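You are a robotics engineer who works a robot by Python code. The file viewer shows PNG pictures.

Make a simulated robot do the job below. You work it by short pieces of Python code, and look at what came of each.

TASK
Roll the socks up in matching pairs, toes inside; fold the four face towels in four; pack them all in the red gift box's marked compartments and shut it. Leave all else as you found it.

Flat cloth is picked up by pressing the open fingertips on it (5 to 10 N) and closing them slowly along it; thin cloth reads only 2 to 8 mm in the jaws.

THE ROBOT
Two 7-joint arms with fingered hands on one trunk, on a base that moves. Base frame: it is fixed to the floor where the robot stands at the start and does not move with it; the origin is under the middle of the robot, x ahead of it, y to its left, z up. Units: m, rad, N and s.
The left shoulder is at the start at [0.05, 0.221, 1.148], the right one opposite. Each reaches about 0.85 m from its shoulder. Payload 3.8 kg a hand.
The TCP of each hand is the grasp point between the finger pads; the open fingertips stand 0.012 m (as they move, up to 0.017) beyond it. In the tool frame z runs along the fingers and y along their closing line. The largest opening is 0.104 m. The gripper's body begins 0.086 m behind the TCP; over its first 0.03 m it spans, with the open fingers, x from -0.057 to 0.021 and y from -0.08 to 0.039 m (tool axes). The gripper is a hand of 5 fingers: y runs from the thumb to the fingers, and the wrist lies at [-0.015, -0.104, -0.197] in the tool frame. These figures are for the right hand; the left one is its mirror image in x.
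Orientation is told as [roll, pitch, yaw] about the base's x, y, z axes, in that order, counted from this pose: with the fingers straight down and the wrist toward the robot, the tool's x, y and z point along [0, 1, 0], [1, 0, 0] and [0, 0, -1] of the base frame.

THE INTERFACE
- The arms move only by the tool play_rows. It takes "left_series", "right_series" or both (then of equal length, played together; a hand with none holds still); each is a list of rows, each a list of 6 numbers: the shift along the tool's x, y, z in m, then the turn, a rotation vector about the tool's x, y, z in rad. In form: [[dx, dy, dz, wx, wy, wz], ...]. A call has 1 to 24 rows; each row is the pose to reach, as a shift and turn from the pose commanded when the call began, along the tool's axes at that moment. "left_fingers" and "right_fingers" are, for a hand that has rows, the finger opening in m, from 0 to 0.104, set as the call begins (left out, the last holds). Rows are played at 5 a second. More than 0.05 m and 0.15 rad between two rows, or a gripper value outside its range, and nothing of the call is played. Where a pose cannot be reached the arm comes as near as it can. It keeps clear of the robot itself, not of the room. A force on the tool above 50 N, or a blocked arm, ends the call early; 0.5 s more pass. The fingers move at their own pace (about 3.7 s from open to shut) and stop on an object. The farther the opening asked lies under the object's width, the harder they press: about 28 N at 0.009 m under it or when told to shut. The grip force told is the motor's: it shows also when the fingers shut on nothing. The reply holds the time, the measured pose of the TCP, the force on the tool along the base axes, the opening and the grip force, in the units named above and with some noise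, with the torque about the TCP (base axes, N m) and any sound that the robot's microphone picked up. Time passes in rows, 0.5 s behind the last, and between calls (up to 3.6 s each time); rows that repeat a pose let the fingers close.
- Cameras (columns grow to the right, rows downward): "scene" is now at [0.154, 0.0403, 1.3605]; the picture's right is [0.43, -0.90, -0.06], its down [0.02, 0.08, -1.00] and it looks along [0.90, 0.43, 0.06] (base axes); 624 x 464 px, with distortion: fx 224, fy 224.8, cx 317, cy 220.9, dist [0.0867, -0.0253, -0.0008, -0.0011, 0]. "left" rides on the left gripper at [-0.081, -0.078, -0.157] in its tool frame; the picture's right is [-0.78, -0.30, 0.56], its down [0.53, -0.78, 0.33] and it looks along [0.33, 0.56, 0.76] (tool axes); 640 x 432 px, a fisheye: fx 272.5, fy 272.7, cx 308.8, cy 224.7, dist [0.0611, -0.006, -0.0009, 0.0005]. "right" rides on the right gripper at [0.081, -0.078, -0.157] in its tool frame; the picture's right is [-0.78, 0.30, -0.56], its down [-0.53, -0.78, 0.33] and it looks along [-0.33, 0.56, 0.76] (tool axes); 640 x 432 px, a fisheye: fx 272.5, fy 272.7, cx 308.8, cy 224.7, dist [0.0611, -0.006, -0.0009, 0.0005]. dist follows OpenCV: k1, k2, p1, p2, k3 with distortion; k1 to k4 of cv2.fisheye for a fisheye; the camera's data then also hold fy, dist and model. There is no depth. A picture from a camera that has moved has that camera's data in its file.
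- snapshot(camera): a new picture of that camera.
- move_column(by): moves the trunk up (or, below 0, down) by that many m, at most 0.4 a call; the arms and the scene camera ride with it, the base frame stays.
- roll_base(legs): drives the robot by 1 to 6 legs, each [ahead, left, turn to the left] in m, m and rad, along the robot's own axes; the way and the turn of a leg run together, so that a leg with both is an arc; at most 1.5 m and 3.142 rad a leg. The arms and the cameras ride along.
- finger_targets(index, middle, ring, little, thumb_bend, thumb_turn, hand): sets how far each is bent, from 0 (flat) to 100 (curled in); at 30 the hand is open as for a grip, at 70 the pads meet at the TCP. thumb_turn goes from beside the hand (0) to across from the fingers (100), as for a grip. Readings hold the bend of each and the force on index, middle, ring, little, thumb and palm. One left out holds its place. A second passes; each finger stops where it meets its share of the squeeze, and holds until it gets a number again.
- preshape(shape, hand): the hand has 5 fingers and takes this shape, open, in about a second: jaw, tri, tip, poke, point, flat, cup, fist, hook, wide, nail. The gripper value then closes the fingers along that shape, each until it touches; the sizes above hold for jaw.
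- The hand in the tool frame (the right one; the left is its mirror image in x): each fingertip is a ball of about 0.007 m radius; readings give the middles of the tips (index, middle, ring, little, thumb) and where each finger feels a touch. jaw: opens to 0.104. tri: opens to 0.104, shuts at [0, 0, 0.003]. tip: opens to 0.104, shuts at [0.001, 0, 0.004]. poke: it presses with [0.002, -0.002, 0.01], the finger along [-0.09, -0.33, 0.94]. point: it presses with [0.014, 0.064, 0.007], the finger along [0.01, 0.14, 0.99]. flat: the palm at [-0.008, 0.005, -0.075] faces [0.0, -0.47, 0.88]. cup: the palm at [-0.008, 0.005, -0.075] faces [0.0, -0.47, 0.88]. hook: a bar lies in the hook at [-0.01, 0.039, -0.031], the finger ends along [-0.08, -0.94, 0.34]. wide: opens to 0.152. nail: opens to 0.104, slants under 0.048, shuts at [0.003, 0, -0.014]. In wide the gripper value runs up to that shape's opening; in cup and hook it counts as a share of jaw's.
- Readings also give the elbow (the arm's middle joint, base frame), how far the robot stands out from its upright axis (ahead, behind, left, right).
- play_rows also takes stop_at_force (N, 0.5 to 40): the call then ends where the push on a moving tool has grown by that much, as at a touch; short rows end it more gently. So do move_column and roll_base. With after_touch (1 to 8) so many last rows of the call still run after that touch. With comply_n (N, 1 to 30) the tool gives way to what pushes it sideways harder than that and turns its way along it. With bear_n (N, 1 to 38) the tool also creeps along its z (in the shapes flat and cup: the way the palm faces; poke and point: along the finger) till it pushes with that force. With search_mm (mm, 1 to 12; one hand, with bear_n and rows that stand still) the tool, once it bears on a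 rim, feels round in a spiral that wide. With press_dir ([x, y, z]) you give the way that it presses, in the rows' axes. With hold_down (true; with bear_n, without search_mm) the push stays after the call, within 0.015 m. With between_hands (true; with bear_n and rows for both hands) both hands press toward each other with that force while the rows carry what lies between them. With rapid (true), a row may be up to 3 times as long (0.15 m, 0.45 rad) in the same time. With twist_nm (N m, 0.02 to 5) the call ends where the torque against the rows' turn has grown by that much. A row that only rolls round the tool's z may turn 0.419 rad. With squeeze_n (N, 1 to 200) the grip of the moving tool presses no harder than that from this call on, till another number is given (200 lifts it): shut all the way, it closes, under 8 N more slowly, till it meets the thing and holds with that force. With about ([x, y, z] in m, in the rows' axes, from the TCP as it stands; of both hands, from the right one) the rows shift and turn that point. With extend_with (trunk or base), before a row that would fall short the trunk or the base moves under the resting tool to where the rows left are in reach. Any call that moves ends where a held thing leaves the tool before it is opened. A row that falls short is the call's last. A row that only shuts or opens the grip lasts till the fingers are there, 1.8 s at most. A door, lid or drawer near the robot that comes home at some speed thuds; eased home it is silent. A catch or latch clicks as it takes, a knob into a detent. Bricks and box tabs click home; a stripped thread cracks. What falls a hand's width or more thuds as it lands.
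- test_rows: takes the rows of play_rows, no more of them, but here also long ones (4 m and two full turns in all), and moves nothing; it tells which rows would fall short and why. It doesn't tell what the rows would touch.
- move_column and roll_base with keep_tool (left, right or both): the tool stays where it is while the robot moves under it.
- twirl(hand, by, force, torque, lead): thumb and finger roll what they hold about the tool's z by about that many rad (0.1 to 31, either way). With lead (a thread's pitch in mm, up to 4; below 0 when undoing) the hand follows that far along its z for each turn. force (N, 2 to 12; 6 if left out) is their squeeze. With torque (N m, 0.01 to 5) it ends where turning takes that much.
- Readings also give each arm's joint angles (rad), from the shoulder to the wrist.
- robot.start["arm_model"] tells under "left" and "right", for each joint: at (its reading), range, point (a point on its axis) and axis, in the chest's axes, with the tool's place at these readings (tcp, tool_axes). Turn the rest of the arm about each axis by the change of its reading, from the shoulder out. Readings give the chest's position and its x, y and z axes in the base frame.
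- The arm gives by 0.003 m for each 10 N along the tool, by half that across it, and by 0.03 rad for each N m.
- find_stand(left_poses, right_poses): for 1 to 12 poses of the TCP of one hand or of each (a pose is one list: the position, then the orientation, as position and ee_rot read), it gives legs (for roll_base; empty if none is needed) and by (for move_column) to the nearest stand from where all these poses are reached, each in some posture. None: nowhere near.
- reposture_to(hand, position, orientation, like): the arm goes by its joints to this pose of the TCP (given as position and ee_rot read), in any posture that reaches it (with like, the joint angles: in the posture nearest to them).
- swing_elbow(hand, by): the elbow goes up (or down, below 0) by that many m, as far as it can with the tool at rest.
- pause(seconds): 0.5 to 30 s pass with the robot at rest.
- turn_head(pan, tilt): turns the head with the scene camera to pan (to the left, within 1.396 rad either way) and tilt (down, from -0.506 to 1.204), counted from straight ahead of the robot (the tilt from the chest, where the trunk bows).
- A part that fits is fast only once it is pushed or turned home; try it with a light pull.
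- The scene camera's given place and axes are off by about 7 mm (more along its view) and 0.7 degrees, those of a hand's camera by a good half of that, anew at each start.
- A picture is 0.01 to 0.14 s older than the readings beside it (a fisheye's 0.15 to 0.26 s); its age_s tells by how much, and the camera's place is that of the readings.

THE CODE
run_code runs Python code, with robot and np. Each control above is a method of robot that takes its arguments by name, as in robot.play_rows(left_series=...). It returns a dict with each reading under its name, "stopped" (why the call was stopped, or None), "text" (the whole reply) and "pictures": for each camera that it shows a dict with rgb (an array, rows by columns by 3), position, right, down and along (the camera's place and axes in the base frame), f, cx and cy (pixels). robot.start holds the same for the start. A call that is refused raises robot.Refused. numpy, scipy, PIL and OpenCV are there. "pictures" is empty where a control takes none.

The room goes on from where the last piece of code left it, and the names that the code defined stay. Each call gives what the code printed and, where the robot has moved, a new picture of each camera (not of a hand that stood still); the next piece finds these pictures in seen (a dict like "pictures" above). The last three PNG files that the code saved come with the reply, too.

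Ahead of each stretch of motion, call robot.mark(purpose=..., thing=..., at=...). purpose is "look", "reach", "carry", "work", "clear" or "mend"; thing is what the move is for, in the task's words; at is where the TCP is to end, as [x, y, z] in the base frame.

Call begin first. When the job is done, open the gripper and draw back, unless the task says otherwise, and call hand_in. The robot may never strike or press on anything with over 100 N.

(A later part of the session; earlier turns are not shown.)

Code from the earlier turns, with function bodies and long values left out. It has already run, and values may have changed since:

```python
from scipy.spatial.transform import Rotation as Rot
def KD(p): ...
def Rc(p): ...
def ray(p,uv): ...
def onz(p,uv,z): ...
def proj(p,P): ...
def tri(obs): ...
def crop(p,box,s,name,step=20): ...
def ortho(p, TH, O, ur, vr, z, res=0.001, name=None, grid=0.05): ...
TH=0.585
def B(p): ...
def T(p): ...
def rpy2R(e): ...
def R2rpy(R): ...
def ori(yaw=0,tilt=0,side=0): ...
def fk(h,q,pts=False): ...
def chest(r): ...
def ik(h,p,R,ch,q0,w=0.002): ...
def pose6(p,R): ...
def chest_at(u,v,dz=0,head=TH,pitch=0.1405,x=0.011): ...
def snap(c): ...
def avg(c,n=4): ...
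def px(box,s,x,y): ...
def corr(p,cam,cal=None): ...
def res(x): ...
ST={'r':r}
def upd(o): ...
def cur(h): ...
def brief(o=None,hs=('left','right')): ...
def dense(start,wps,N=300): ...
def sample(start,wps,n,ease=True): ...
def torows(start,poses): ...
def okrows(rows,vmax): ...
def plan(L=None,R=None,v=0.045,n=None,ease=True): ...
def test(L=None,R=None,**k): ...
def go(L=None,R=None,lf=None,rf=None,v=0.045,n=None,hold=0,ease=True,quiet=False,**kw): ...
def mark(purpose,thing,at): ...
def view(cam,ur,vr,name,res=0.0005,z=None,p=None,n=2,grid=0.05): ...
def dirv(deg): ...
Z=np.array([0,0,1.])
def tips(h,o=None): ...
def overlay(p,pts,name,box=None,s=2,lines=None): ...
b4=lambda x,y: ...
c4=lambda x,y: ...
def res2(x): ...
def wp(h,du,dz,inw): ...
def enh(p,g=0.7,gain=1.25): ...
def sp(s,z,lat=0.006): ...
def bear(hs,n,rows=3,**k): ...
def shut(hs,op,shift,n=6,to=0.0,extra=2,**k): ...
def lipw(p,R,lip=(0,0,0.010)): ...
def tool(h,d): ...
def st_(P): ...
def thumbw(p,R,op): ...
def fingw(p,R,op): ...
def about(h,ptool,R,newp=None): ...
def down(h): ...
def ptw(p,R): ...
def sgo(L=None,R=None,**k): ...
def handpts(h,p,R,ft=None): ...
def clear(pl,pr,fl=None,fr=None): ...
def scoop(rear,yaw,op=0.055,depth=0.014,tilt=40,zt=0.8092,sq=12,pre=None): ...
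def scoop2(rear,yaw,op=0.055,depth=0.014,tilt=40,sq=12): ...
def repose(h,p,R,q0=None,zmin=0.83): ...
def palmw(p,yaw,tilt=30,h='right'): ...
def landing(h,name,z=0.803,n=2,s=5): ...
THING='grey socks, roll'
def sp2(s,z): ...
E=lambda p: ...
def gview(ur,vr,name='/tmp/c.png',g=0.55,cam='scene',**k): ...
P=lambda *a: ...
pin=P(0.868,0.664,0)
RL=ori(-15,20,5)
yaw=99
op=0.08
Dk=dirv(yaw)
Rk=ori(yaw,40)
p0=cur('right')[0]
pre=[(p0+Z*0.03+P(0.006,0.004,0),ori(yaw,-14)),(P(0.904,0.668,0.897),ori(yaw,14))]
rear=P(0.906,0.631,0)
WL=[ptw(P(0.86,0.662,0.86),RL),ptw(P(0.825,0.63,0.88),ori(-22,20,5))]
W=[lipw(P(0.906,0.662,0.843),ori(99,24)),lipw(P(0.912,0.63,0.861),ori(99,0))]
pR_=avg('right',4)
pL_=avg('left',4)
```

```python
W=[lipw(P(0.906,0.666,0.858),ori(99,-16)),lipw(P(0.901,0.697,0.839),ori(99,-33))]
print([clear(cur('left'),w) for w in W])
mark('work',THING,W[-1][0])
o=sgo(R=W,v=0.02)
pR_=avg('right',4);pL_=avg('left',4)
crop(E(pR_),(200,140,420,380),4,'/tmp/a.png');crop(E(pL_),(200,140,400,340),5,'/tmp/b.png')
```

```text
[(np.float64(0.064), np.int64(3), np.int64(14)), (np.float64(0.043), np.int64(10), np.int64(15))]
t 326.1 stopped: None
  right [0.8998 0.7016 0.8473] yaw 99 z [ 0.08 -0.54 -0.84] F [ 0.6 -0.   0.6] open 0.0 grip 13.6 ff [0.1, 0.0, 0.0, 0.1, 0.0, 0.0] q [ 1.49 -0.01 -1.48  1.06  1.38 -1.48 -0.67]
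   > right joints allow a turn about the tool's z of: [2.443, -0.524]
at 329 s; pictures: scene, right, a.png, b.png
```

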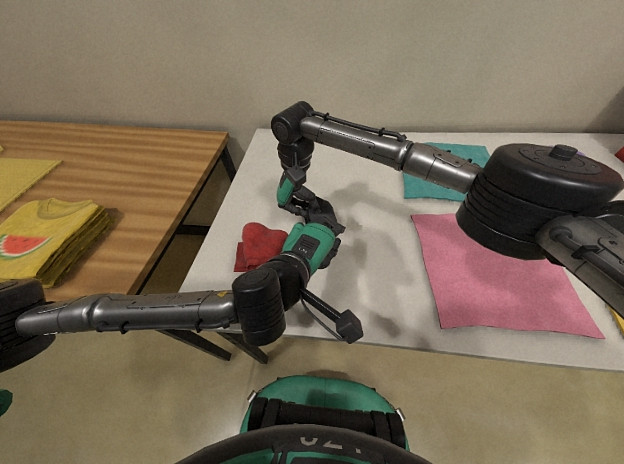

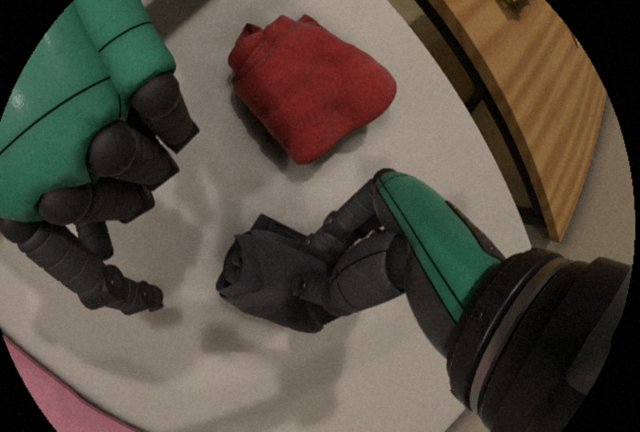

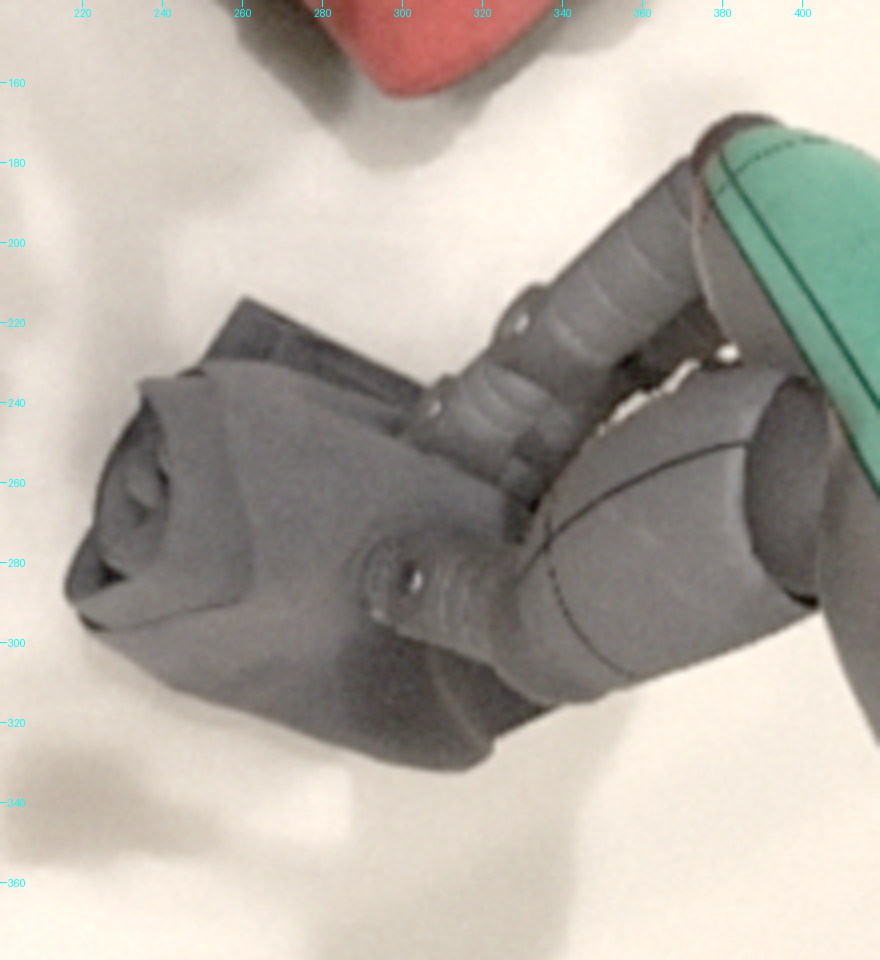

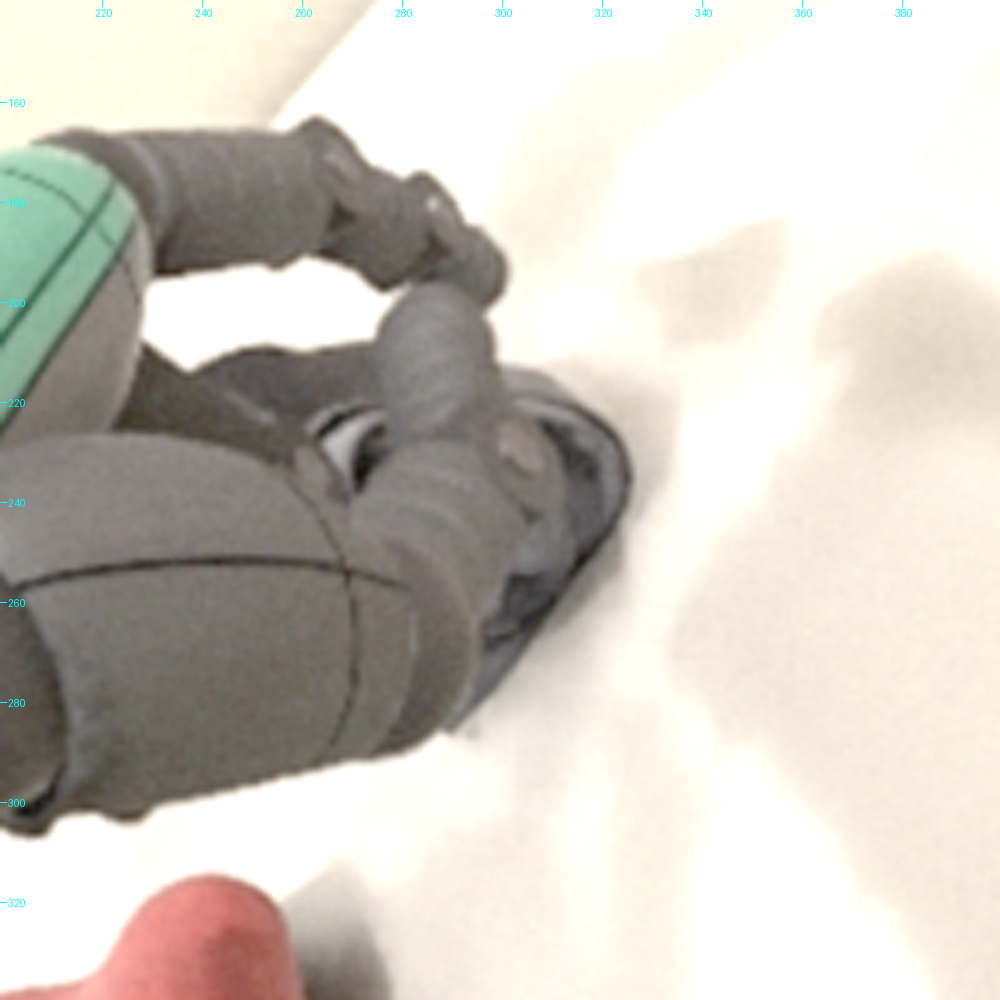

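```python
W=[lipw(P(0.899,0.707,0.827),ori(99,-41))]
mark('work',THING,W[-1][0])
o=sgo(R=W,v=0.012)
mark('clear',THING,cur('right')[0]+Z*0.06)
o=go(R=[(tool('right',[0,-0.008,-0.003]),None)],rf=0.03,n=4,quiet=True)
p0=cur('right')[0]
o=sgo(R=[(p0+P(0,0.022,0.012),ori(99,-36)),(p0+P(0.002,0.02,0.06),ori(97,-22))],v=0.02)
pR_=avg('right',4);pL_=avg('left',4)
crop(E(pR_),(160,180,380,420),4,'/tmp/a.png');crop(E(pL_),(200,140,400,340),5,'/tmp/b.png')
```

```text
t 330.3 stopped: None
  right [0.898  0.7136 0.8346] yaw 99 z [ 0.1  -0.65 -0.75] F [ 0.9 -0.   2.3] open 0.0 grip 14.1 ff [0.1, 0.0, 0.1, 0.0, 0.0, 0.0] q [ 1.5  -0.17 -1.55  0.87  1.33 -1.53 -0.68]
   > right joints allow a turn about the tool's z of: [2.094, -0.175]
t 333.2 stopped: stopped in row 4 (right hand): the held thing left the tool; the commanded pose is now the measured one
  right [0.9006 0.7304 0.8903] yaw 97 z [ 0.06 -0.42 -0.9 ] F [0.7 0.  0.3] open 0.028 grip 0.1 ff [0.0, 0.0, 0.1, 0.0, 0.0, 0.0] q [ 1.57 -0.   -1.46  1.07  1.51 -1.44 -0.65]
   > right joints allow a turn about the tool's z of: [2.269, -0.524]
   > stopped in row 4 (right hand): the held thing left the tool; the commanded pose is now the measured one
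at 335 s; pictures: scene, right, a.png, b.png
```

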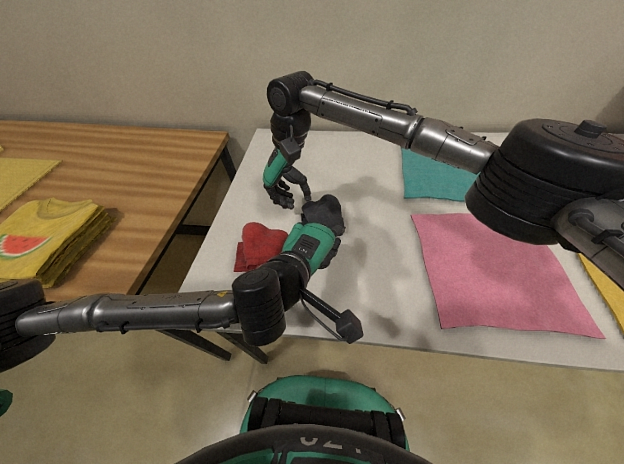

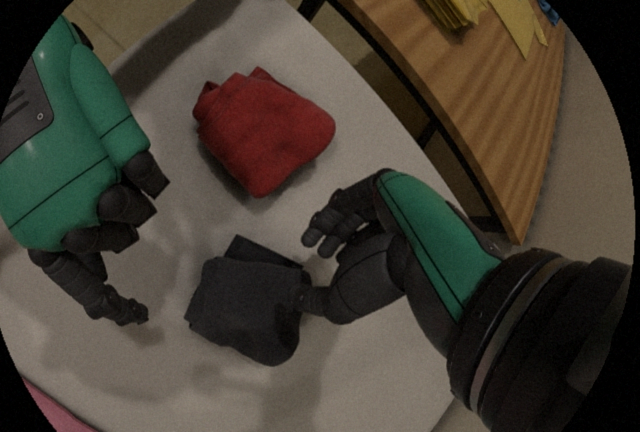

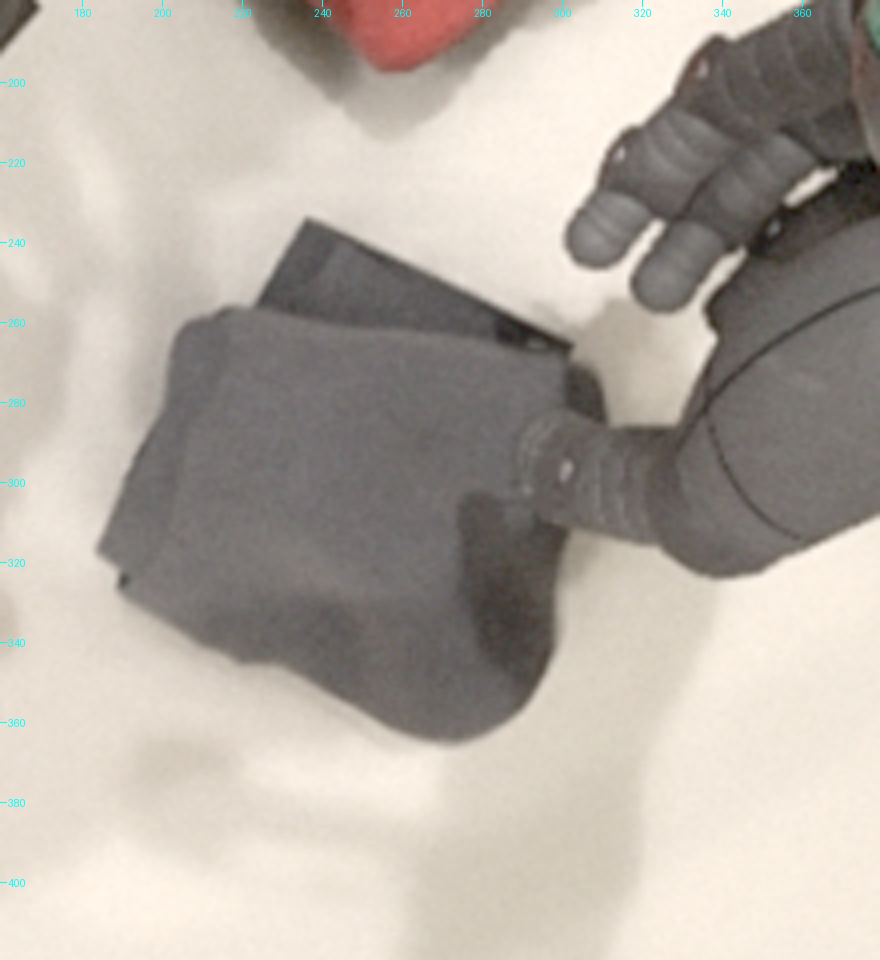

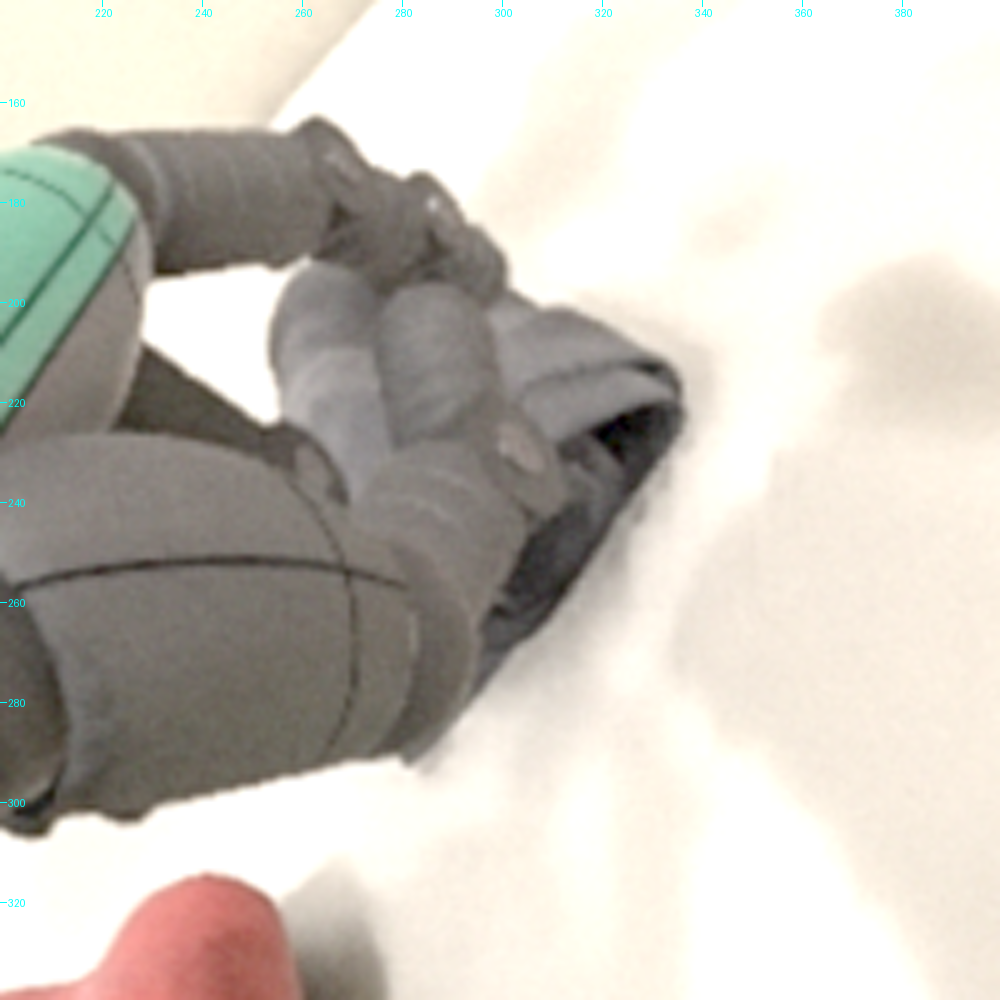

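```python
qN={'right':np.array([0.9,0.7,-1.2,1.7,1.2,-0.9,0.5]),'left':np.array(ST['r']['left_joint angles'])}
print(robot.start['left_joint angles'],robot.start['right_joint angles'])
for ur in (0.22,0.27,0.32):
  for dz in (0,-0.08):
    ch=chest_at(ur,0.30,dz);out=[]
    for yaw in (0,15):
      q=qN['right'];row=[]
      for (u,z,t) in [(0.925,0.815,0),(0.81,0.91,25),(0.70,0.83,48),(0.66,0.85,45)]:
        q,e=ik('right',B(P(u,0.195,z)),ori(yaw,t),ch,q);row.append((round(float(e),3),q.round(1).tolist()))
      print(ur,dz,yaw,row)
```

```text
[2.185, 1.346, -1.267, 1.773, 1.562, -1.716, 0.424] [2.157, 0.272, -1.246, 1.082, -1.866, 1.707, -2.379]
0.22 0 0 [(0.0, [1.3, 0.3, -1.3, 1.0, 0.7, -1.0, 0.8]), (0.0, [1.1, 0.8, -1.2, 2.0, 0.1, -1.2, 1.3]), (0.0, [0.8, 0.9, -1.5, 2.1, -0.8, -1.3, 1.8]), (0.0, [0.8, 0.9, -1.6, 2.3, -0.8, -1.4, 1.7])]
0.22 0 15 [(0.0, [1.3, 0.4, -1.3, 0.9, 0.9, -0.9, 0.4]), (0.0, [1.0, 0.8, -1.0, 2.0, 0.3, -0.9, 0.9]), (0.0, [0.5, 1.0, -1.2, 2.1, -1.0, -0.9, 1.8]), (0.0, [0.5, 1.1, -1.2, 2.3, -0.9, -1.0, 1.7])]
0.22 -0.08 0 [(0.0, [1.4, 0.4, -1.2, 1.1, 0.8, -1.1, 0.7]), (0.0, [1.3, 0.8, -1.2, 2.0, 0.3, -1.3, 1.2]), (0.0, [0.9, 0.9, -1.5, 2.3, -0.6, -1.4, 1.6]), (0.009, [1.0, 0.9, -1.6, 2.5, -0.6, -1.5, 1.6])]
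0.22 -0.08 15 [(0.0, [1.4, 0.4, -1.2, 1.1, 1.0, -1.0, 0.4]), (0.0, [1.2, 0.9, -1.0, 2.0, 0.5, -1.1, 0.9]), (0.0, [0.7, 1.1, -1.2, 2.4, -0.7, -0.9, 1.6]), (0.017, [0.7, 1.2, -1.3, 2.5, -0.7, -1.0, 1.6])]
0.27 0 0 [(0.0, [1.2, 0.5, -1.2, 1.3, 0.6, -1.1, 0.9]), (0.0, [1.0, 0.8, -1.2, 2.2, 0.1, -1.3, 1.3]), (0.0, [0.7, 0.9, -1.6, 2.2, -0.9, -1.4, 1.8]), (0.0, [0.7, 0.9, -1.6, 2.4, -0.9, -1.5, 1.7])]
0.27 0 15 [(0.0, [1.2, 0.5, -1.2, 1.3, 0.8, -1.0, 0.6]), (0.0, [0.9, 0.9, -1.1, 2.2, 0.2, -1.0, 1.1]), (0.0, [0.5, 1.1, -1.4, 2.3, -1.1, -1.0, 1.9]), (0.0, [0.5, 1.2, -1.4, 2.4, -1.0, -1.1, 1.8])]
0.27 -0.08 0 [(0.0, [1.3, 0.5, -1.2, 1.4, 0.7, -1.3, 0.9]), (0.0, [1.2, 0.8, -1.2, 2.2, 0.3, -1.4, 1.2]), (0.0, [0.9, 1.0, -1.6, 2.5, -0.8, -1.5, 1.6]), (0.033, [1.0, 0.8, -1.7, 2.5, -0.8, -1.8, 1.6])]
0.27 -0.08 15 [(0.0, [1.3, 0.5, -1.2, 1.4, 0.9, -1.1, 0.5]), (0.0, [1.1, 1.0, -1.0, 2.2, 0.5, -1.1, 1.0]), (0.006, [0.7, 1.2, -1.4, 2.5, -0.8, -1.1, 1.7]), (0.045, [0.8, 1.2, -1.6, 2.5, -1.0, -1.2, 1.8])]
0.32 0 0 [(0.0, [1.1, 0.6, -1.2, 1.6, 0.6, -1.2, 1.0]), (0.0, [1.0, 0.9, -1.2, 2.3, 0.0, -1.4, 1.3]), (0.0, [0.7, 0.9, -1.7, 2.3, -1.1, -1.5, 1.8]), (0.0, [0.6, 1.0, -1.7, 2.5, -1.1, -1.6, 1.7])]
0.32 0 15 [(0.0, [1.1, 0.6, -1.2, 1.6, 0.7, -1.0, 0.7]), (0.0, [0.9, 1.0, -1.1, 2.3, 0.2, -1.1, 1.1]), (0.0, [0.5, 1.1, -1.5, 2.4, -1.2, -1.1, 1.9]), (0.009, [0.5, 1.2, -1.6, 2.5, -1.2, -1.2, 1.8])]
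0.32 -0.08 0 [(0.0, [1.3, 0.6, -1.2, 1.7, 0.7, -1.3, 1.0]), (0.0, [1.2, 0.9, -1.1, 2.4, 0.3, -1.5, 1.3]), (0.02, [0.9, 0.9, -1.8, 2.5, -0.9, -1.7, 1.7]), (0.048, [0.9, 0.7, -1.9, 2.5, -1.0, -2.0, 1.6])]
0.32 -0.08 15 [(0.0, [1.3, 0.7, -1.2, 1.6, 0.9, -1.2, 0.7]), (0.0, [1.1, 1.1, -1.0, 2.4, 0.4, -1.2, 1.1]), (0.03, [0.8, 1.2, -1.7, 2.5, -1.1, -1.2, 1.9]), (0.062, [0.8, 1.1, -1.9, 2.5, -1.3, -1.4, 1.9])]
at 335 s; pictures: none, as the robot has not moved
```

```python
def rob():
    x,y,h=ST['r']['robot x, y, heading'];p=T(P(x,y,0));return p[0],p[1],h
print(rob())
u0,v0,h0=rob();off=P(u0-0.25,v0-0.30,0)
THING='pink face towel, fold'
WR=[(P(0.93,0.68,0.93),ori(70,-10)),(P(0.90,0.185,0.895)+off,ori(10,6))]
WL=[(P(0.83,0.70,0.93),ori(-18,14,3)),(P(0.89,0.42,0.895)+off,ori(-10,6))]
pl_=sample(cur('left'),WL,14,True);pr_=sample(cur('right'),WR,14,True)
print([float(clear(a,b)[0]) for a,b in zip(pl_,pr_)])
print([round(float((lambda A,r_:(A[:,2]-r_).min())(*handpts('left',*p_))),3) for p_ in pl_])
print(test(L=WL,R=WR)['text'][:300])
```

```text
(np.float64(0.394790094715438), np.float64(0.6438639461210539), 0.575)
[0.076, 0.066, 0.045, 0.025, 0.014, 0.021, 0.014, 0.025, 0.03, 0.026, 0.029, 0.038, 0.049, 0.052]
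[0.873, 0.893, 0.916, 0.931, 0.934, 0.933, 0.931, 0.929, 0.925, 0.92, 0.913, 0.903, 0.894, 0.891]
14 rows: every row is in reach
left fingertips at the last pose, as now bent (base frame): [[0.503, 1.22, 0.901], [0.425, 1.213, 0.951], [0.416, 1.224, 0.957], [0.41, 1.236, 0.961], [0.472, 1.203, 0.925]]
right fingertips at the last pose, as now bent (base frame): [[0.591, 1.038, 0.894], [0.602, 1.026, 0.894], [0.614, 1.014, 0.898], [0.625, 1.003, 0.91], [0.563, 1.003, 0.89]]
every row is in reach
left fingertips at the last pose, as now bent (base frame): [[0.503, 1.22, 0.901], [0.425, 1.213, 0.951], [0.416, 1.224, 0.957], [0.41, 1.236, 0.961], [0.472, 1.203, 0.925]]
right fingertips at the last pose, as now bent (base frame): [[0.591, 1.038, 0.894], [0.602, 1.026, 0.89
at 335 s; pictures: scene
```

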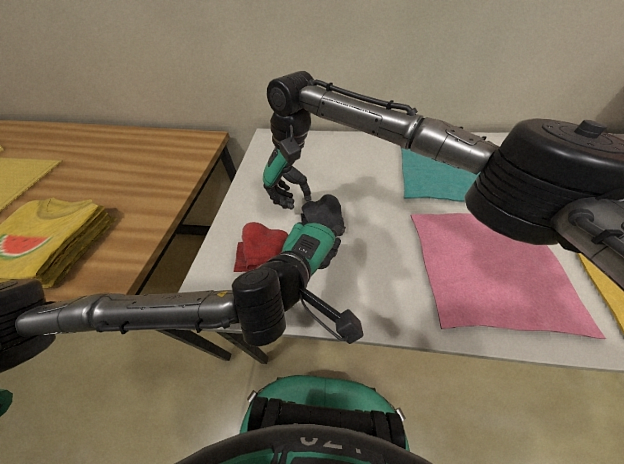

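```python
WR=[(P(0.955,0.655,0.93),ori(62,-8)),(P(0.90,0.185,0.90)+off,ori(10,6))]
WL=[(P(0.81,0.72,0.915),ori(-20,16,3)),(P(0.89,0.42,0.90)+off,ori(-10,6))]
pl_=sample(cur('left'),WL,14,True);pr_=sample(cur('right'),WR,14,True)
cl=[float(clear(a,b)[0]) for a,b in zip(pl_,pr_)];print(cl);assert min(cl)>0.025
mark('reach',THING,P(0.90,0.185,0.90))
o=sgo(L=WL,R=WR,rf=0.032,quiet=True)
o=upd(robot.preshape(shape='jaw',hand='left'))
def drive(u,v,head=TH,**k):
    u0,v0,h0=rob();d=B(P(u-u0,v-v0,0));c,s=np.cos(h0),np.sin(h0)
    o=upd(robot.roll_base(legs=[[float(c*d[0]+s*d[1]),float(-s*d[0]+c*d[1]),float(head-h0)]],**k));print('robot',np.round(rob(),3));return o
o=drive(0.25,0.30);brief(o)
gview((0.6,1.35),(-0.2,0.75),g=0.8,res=0.001)
```

```text
[0.078, 0.068, 0.054, 0.05, 0.052, 0.051, 0.058, 0.069, 0.076, 0.064, 0.055, 0.051, 0.052, 0.052]
Traceback (most recent call last):
  File "code112", line 7, in <module>
    o=sgo(L=WL,R=WR,rf=0.032,quiet=True)
  File "code48", line 5, in sgo
    if 'every row is in reach' not in t: raise RuntimeError(t)
                                         ^^^^^^^^^^^^^^^^^^^^^
RuntimeError: left hand would fall short: row 3, 4 (row 3: joint 4 at its end (1 is at the shoulder); short by 0.027 m and 0.017 rad; the last pose is in reach with the trunk moved by -0.05 m; with extend_with the robot looks for a place from which the rows are in reach)
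left fingertips at the last pose, as now bent (base frame): [[0.503, 1.221, 0.906], [0.425, 1.213, 0.956], [0.416, 1.224, 0.962], [0.41, 1.236, 0.966], [0.472, 1.203, 0.93]]
right fingertips at the last pose, as now bent (base frame): [[0.591, 1.038, 0.898], [0.602, 1.026, 0.898], [0.614, 1.014, 0.903], [0.625, 1.003, 0.915], [0.563, 1.003, 0.895]]
at 335 s; pictures: scene
```

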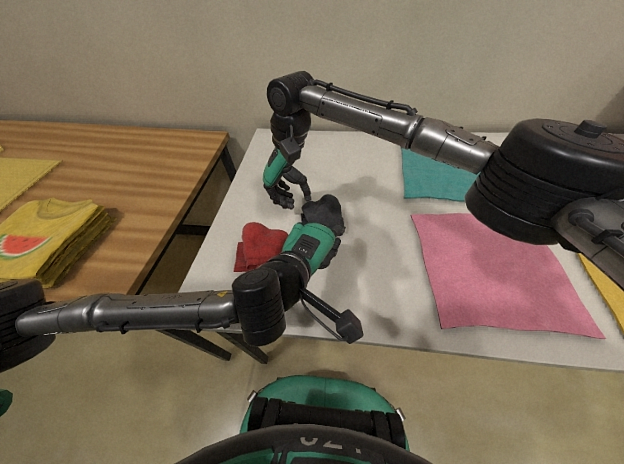

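```python
WR=[(P(0.96,0.645,0.93),ori(60,-8)),(P(0.90,0.185,0.90)+off,ori(10,6))]
WL=[(P(0.83,0.70,0.925),ori(-18,14,3)),(P(0.89,0.42,0.90)+off,ori(-10,6))]
pl_=sample(cur('left'),WL,14,True);pr_=sample(cur('right'),WR,14,True)
cl=[float(clear(a,b)[0]) for a,b in zip(pl_,pr_)];print(cl);assert min(cl)>0.025
mark('reach',THING,P(0.90,0.185,0.90))
o=sgo(L=WL,R=WR,rf=0.032,quiet=True)
o=upd(robot.preshape(shape='jaw',hand='left'))
def drive(u,v,head=TH,**k):
    u0,v0,h0=rob();d=B(P(u-u0,v-v0,0));c,s=np.cos(h0),np.sin(h0)
    o=upd(robot.roll_base(legs=[[float(c*d[0]+s*d[1]),float(-s*d[0]+c*d[1]),float(head-h0)]],**k));print('robot',np.round(rob(),3));return o
o=drive(0.25,0.30);brief(o)
gview((0.6,1.35),(-0.2,0.75),g=0.8,res=0.001)
```

```text
[0.077, 0.068, 0.048, 0.034, 0.032, 0.033, 0.035, 0.048, 0.052, 0.045, 0.042, 0.045, 0.05, 0.052]
robot [0.249 0.299 0.585]
t 341.9 stopped: None
  left [0.891  0.4287 0.899 ] yaw -10 z [ 0.1  -0.02 -0.99] F [-0.4  0.1 -0.1] open 0.103 grip 0.0 ff [0.1, 0.0, 0.0, 0.0, 0.1, 0.1] q [ 1.16  0.62 -1.    1.58  0.67 -1.17  0.66]
  right [0.9032 0.1936 0.8999] yaw 11 z [ 0.1   0.02 -0.99] F [0.3 0.3 0.3] open 0.0316 grip 0.0 ff [0.1, 0.0, 0.0, 0.0, 0.0, 0.0] q [ 1.43  0.64 -1.37  1.5   0.84 -1.01  0.8 ]
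at 342 s; pictures: scene, right, left, c.png
```

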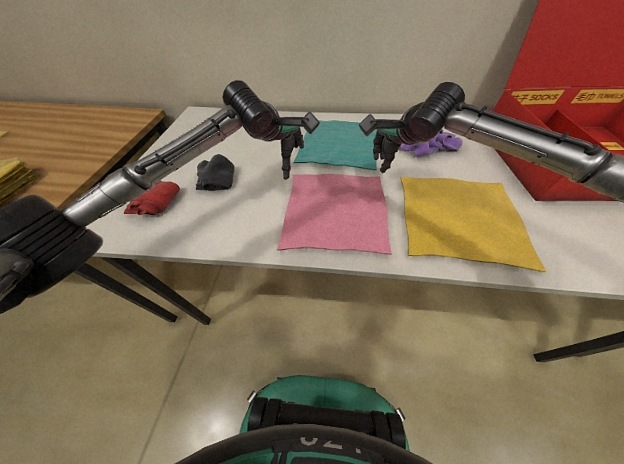

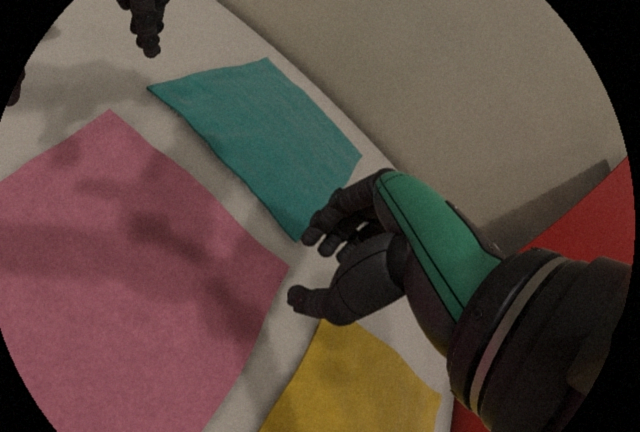

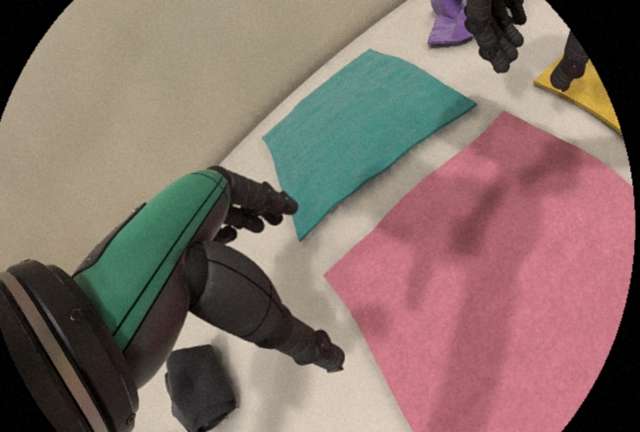

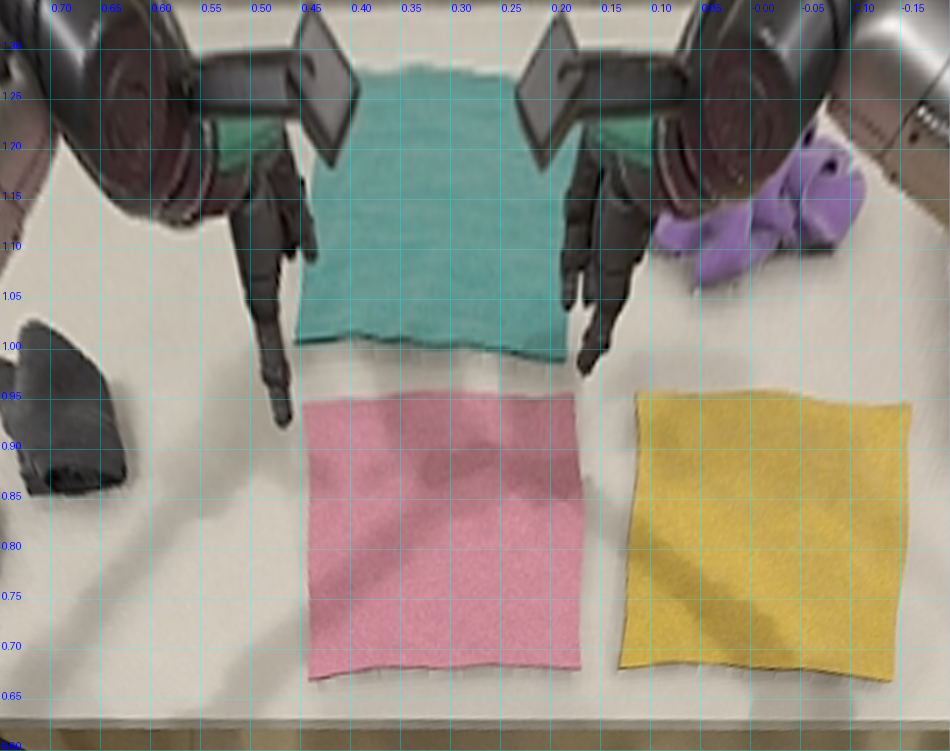

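```python
pR_=avg('right',4);pL_=avg('left',4)
crop(pR_,(250,220,350,320),8,'/tmp/a.png');crop(pL_,(280,220,380,320),8,'/tmp/b.png')
a=corr(pR_,'right');b=corr(pL_,'left')
for nm,uR,uL in [('FR',(289,267),(505,111)),('FL',(111,108),(324,275))]:
    r_=tri([(a,uR),(b,uL)]);print(nm,T(r_[0]).round(4),r_[1],T(onz(a,uR,0.804)).round(4),T(onz(b,uL,0.80)).round(4))
```

```text
FR [0.9627 0.1704 0.7898] [0.0037, 0.0037] [[0.9572 0.1744 0.804 ]] [[0.9512 0.1799 0.8   ]]
FL [0.9579 0.4583 0.788 ] [0.0042, 0.0042] [[0.9521 0.4474 0.804 ]] [[0.9448 0.4531 0.8   ]]
at 342 s; pictures: a.png, b.png
```

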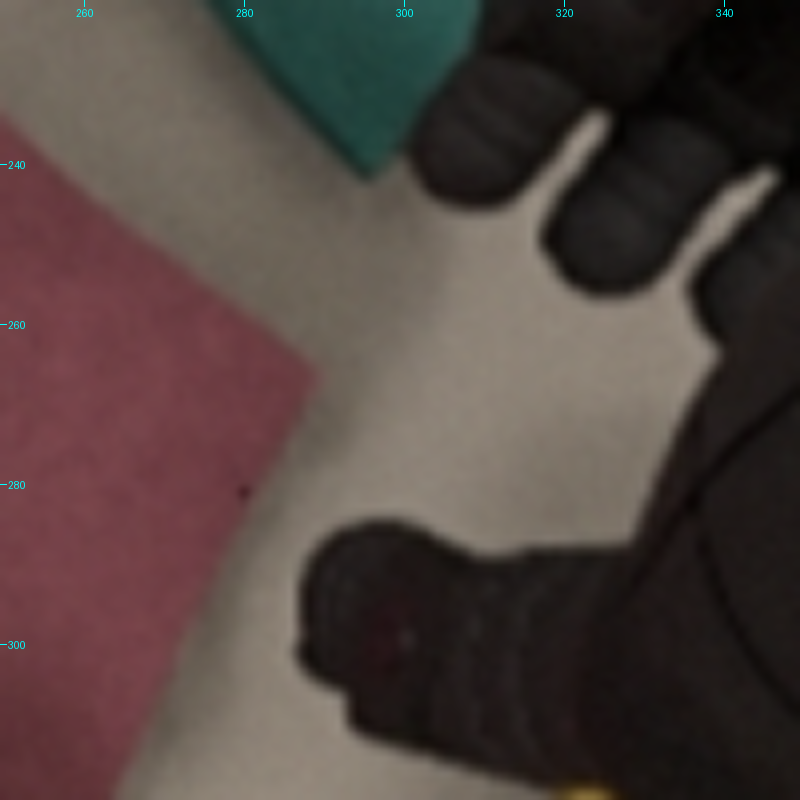

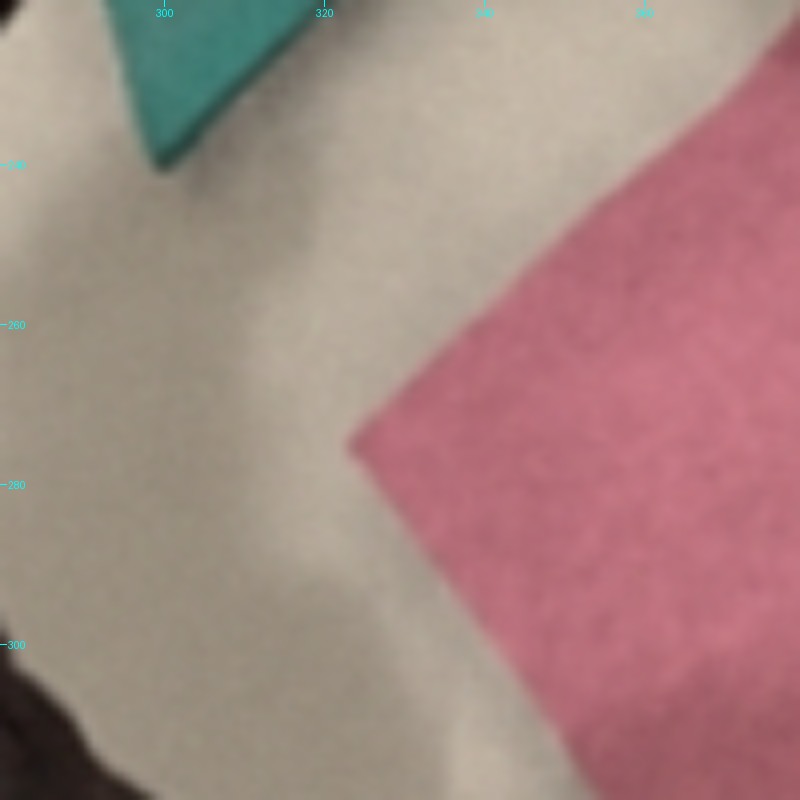

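```python
def oriw(yaw,tilt,hd=0):
    """hand with heading hd+yaw, tilted about the horizontal axis square to hd"""
    ax=B(dirv(hd+90));return Rot.from_rotvec(-np.radians(tilt)*np.array(ax)).as_matrix()@ori(hd+yaw,0)
print(np.abs(oriw(0,30)-ori(0,30)).max())
cR_=P(0.957,0.174,0);cL_=P(0.945,0.453,0)
gR=cR_+P(-0.027,0.027,0);gL=cL_+P(-0.026,-0.027,0)
mark('reach',THING,gR+Z*0.815)
o=sgo(R=[(gR+Z*0.832,oriw(8,0))],L=[(gL+Z*0.828,oriw(-8,0))],lf=0.032,rf=0.032,v=0.012,hold=5)
pR_=landing('right','/tmp/a.png',z=0.804);pL_=landing('left','/tmp/b.png',z=0.80)
```

```text
1.1102230246251565e-16
t 344.7 stopped: None
  left [0.9192 0.4243 0.8286] yaw -8 z [ 0. -0. -1.] F [-0.4  0.1 -0.1] open 0.0314 grip 0.0 ff [0.0, 0.0, 0.0, 0.0, 0.0, 0.0] q [ 1.15  0.46 -1.03  1.25  0.68 -1.08  0.57]
  right [0.9299 0.2    0.8321] yaw 8 z [ 0.  0. -1.] F [0.1 0.1 0.4] open 0.0316 grip 0.1 ff [0.0, 0.0, 0.0, 0.0, 0.0, 0.1] q [ 1.38  0.45 -1.38  1.17  0.87 -0.96  0.71]
   > left joints allow a turn about the tool's z of: [1.047, -1.396]
   > right joints allow a turn about the tool's z of: [1.222, -1.047]
at 345 s; pictures: scene, right, left, a.png, b.png
```

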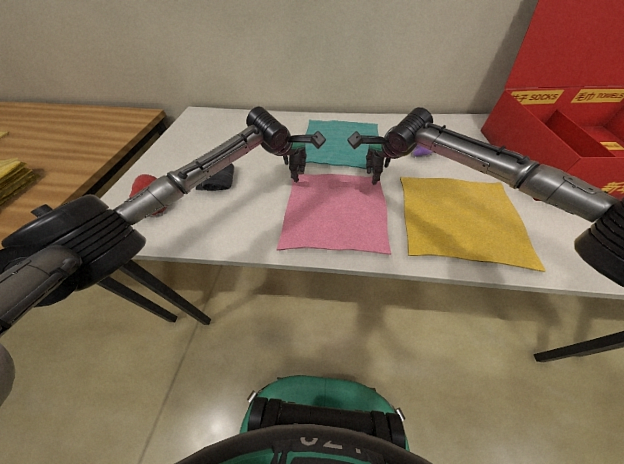

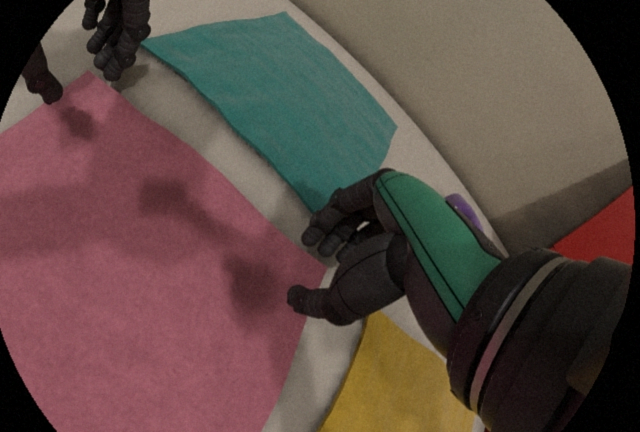

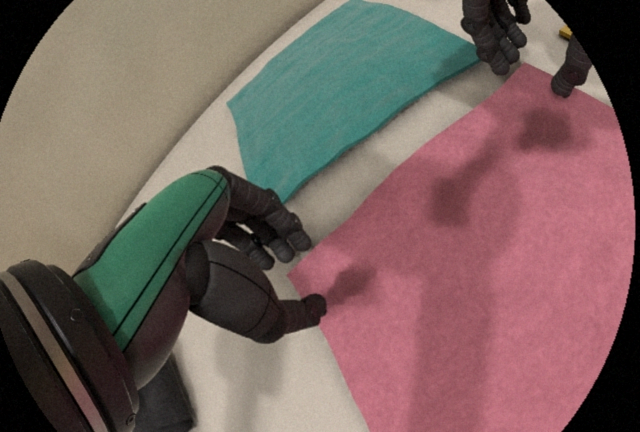

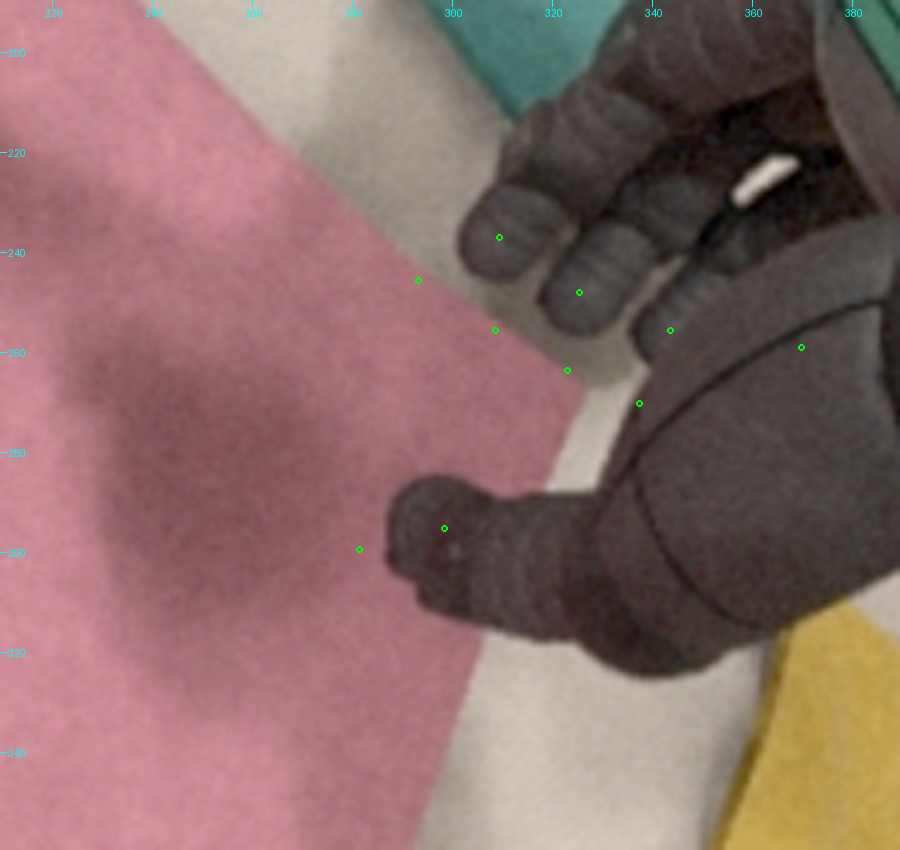

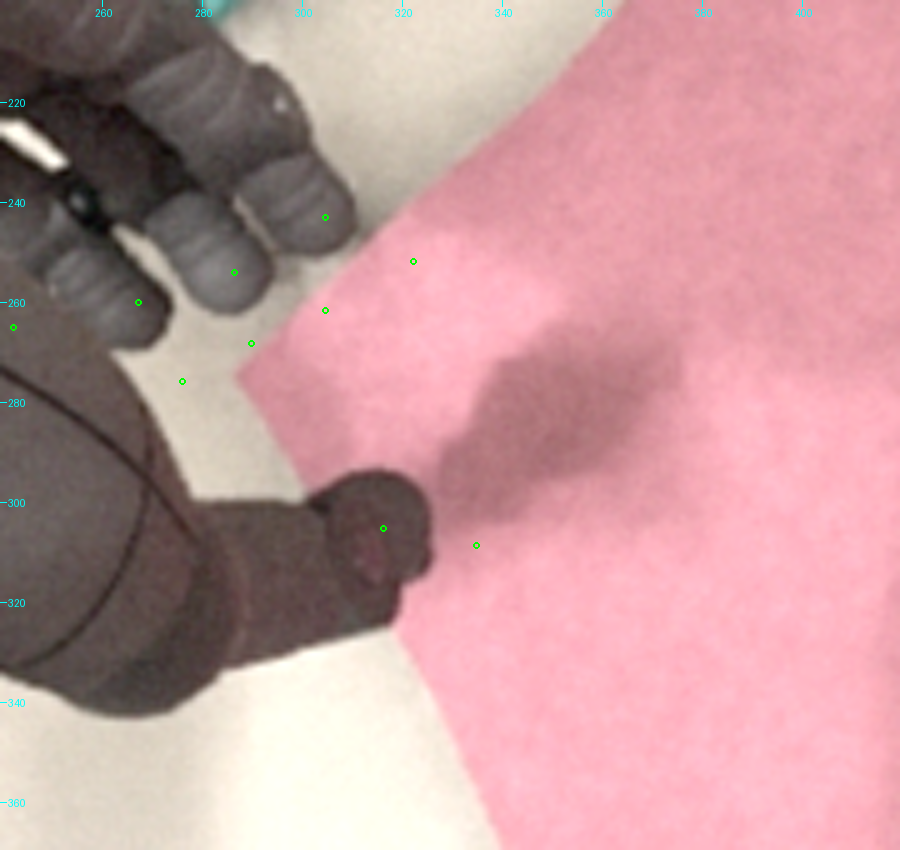

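```python
gR=gR+P(-0.003,0,0)
mark('work',THING,gR+Z*0.812)
o=go(R=[(gR+Z*0.817,None)],L=[(gL+Z*0.813,None)],n=3,quiet=True)
o=bear(('left','right'),5,5);brief(o)
o=shut(('left','right'),0.032,-0.013,n=5,extra=4,squeeze_n=10);brief(o)
pR_=avg('right',4);pL_=avg('left',4)
crop(enh(pR_),(210,190,390,360),5,'/tmp/a.png');crop(enh(pL_),(240,200,420,370),5,'/tmp/b.png')
```

```text
t 347.3 stopped: None
  left [0.9183 0.4259 0.8104] yaw -8 z [ 0. -0. -1.] F [-0.4  0.4  5.4] open 0.0318 grip 0.2 ff [0.1, 0.1, 0.0, 0.1, 0.0, 0.0] q [ 1.13  0.45 -1.04  1.22  0.67 -1.04  0.57]
  right [0.9262 0.2006 0.8172] yaw 8 z [ 0.  0. -1.] F [ 0.1 -0.3  5.2] open 0.0312 grip 0.0 ff [0.0, 0.0, 0.0, 0.0, 0.1, 0.0] q [ 1.35  0.44 -1.39  1.15  0.86 -0.94  0.72]
   > left joints allow a turn about the tool's z of: [1.047, -1.396]
   > right joints allow a turn about the tool's z of: [1.222, -1.047]
t 349.4 stopped: None
  left [0.9053 0.4273 0.8114] yaw -8 z [ 0.01 -0.   -1.  ] F [ 0.3 -0.5  4.7] open 0.0 grip 10.1 ff [0.0, 0.0, 0.1, 0.0, 0.0, 0.1] q [ 1.1   0.49 -1.03  1.31  0.65 -1.06  0.6 ]
  right [0.9128 0.2    0.8178] yaw 8 z [-0.  0. -1.] F [0.2 1.1 5. ] open 0.0 grip 10.5 ff [0.0, 0.1, 0.0, 0.0, 0.0, 0.0] q [ 1.34  0.48 -1.38  1.24  0.84 -0.96  0.76]
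   > left joints allow a turn about the tool's z of: [1.222, -1.396]
   > right joints allow a turn about the tool's z of: [1.222, -1.047]
at 349 s; pictures: scene, right, left, a.png, b.png
```

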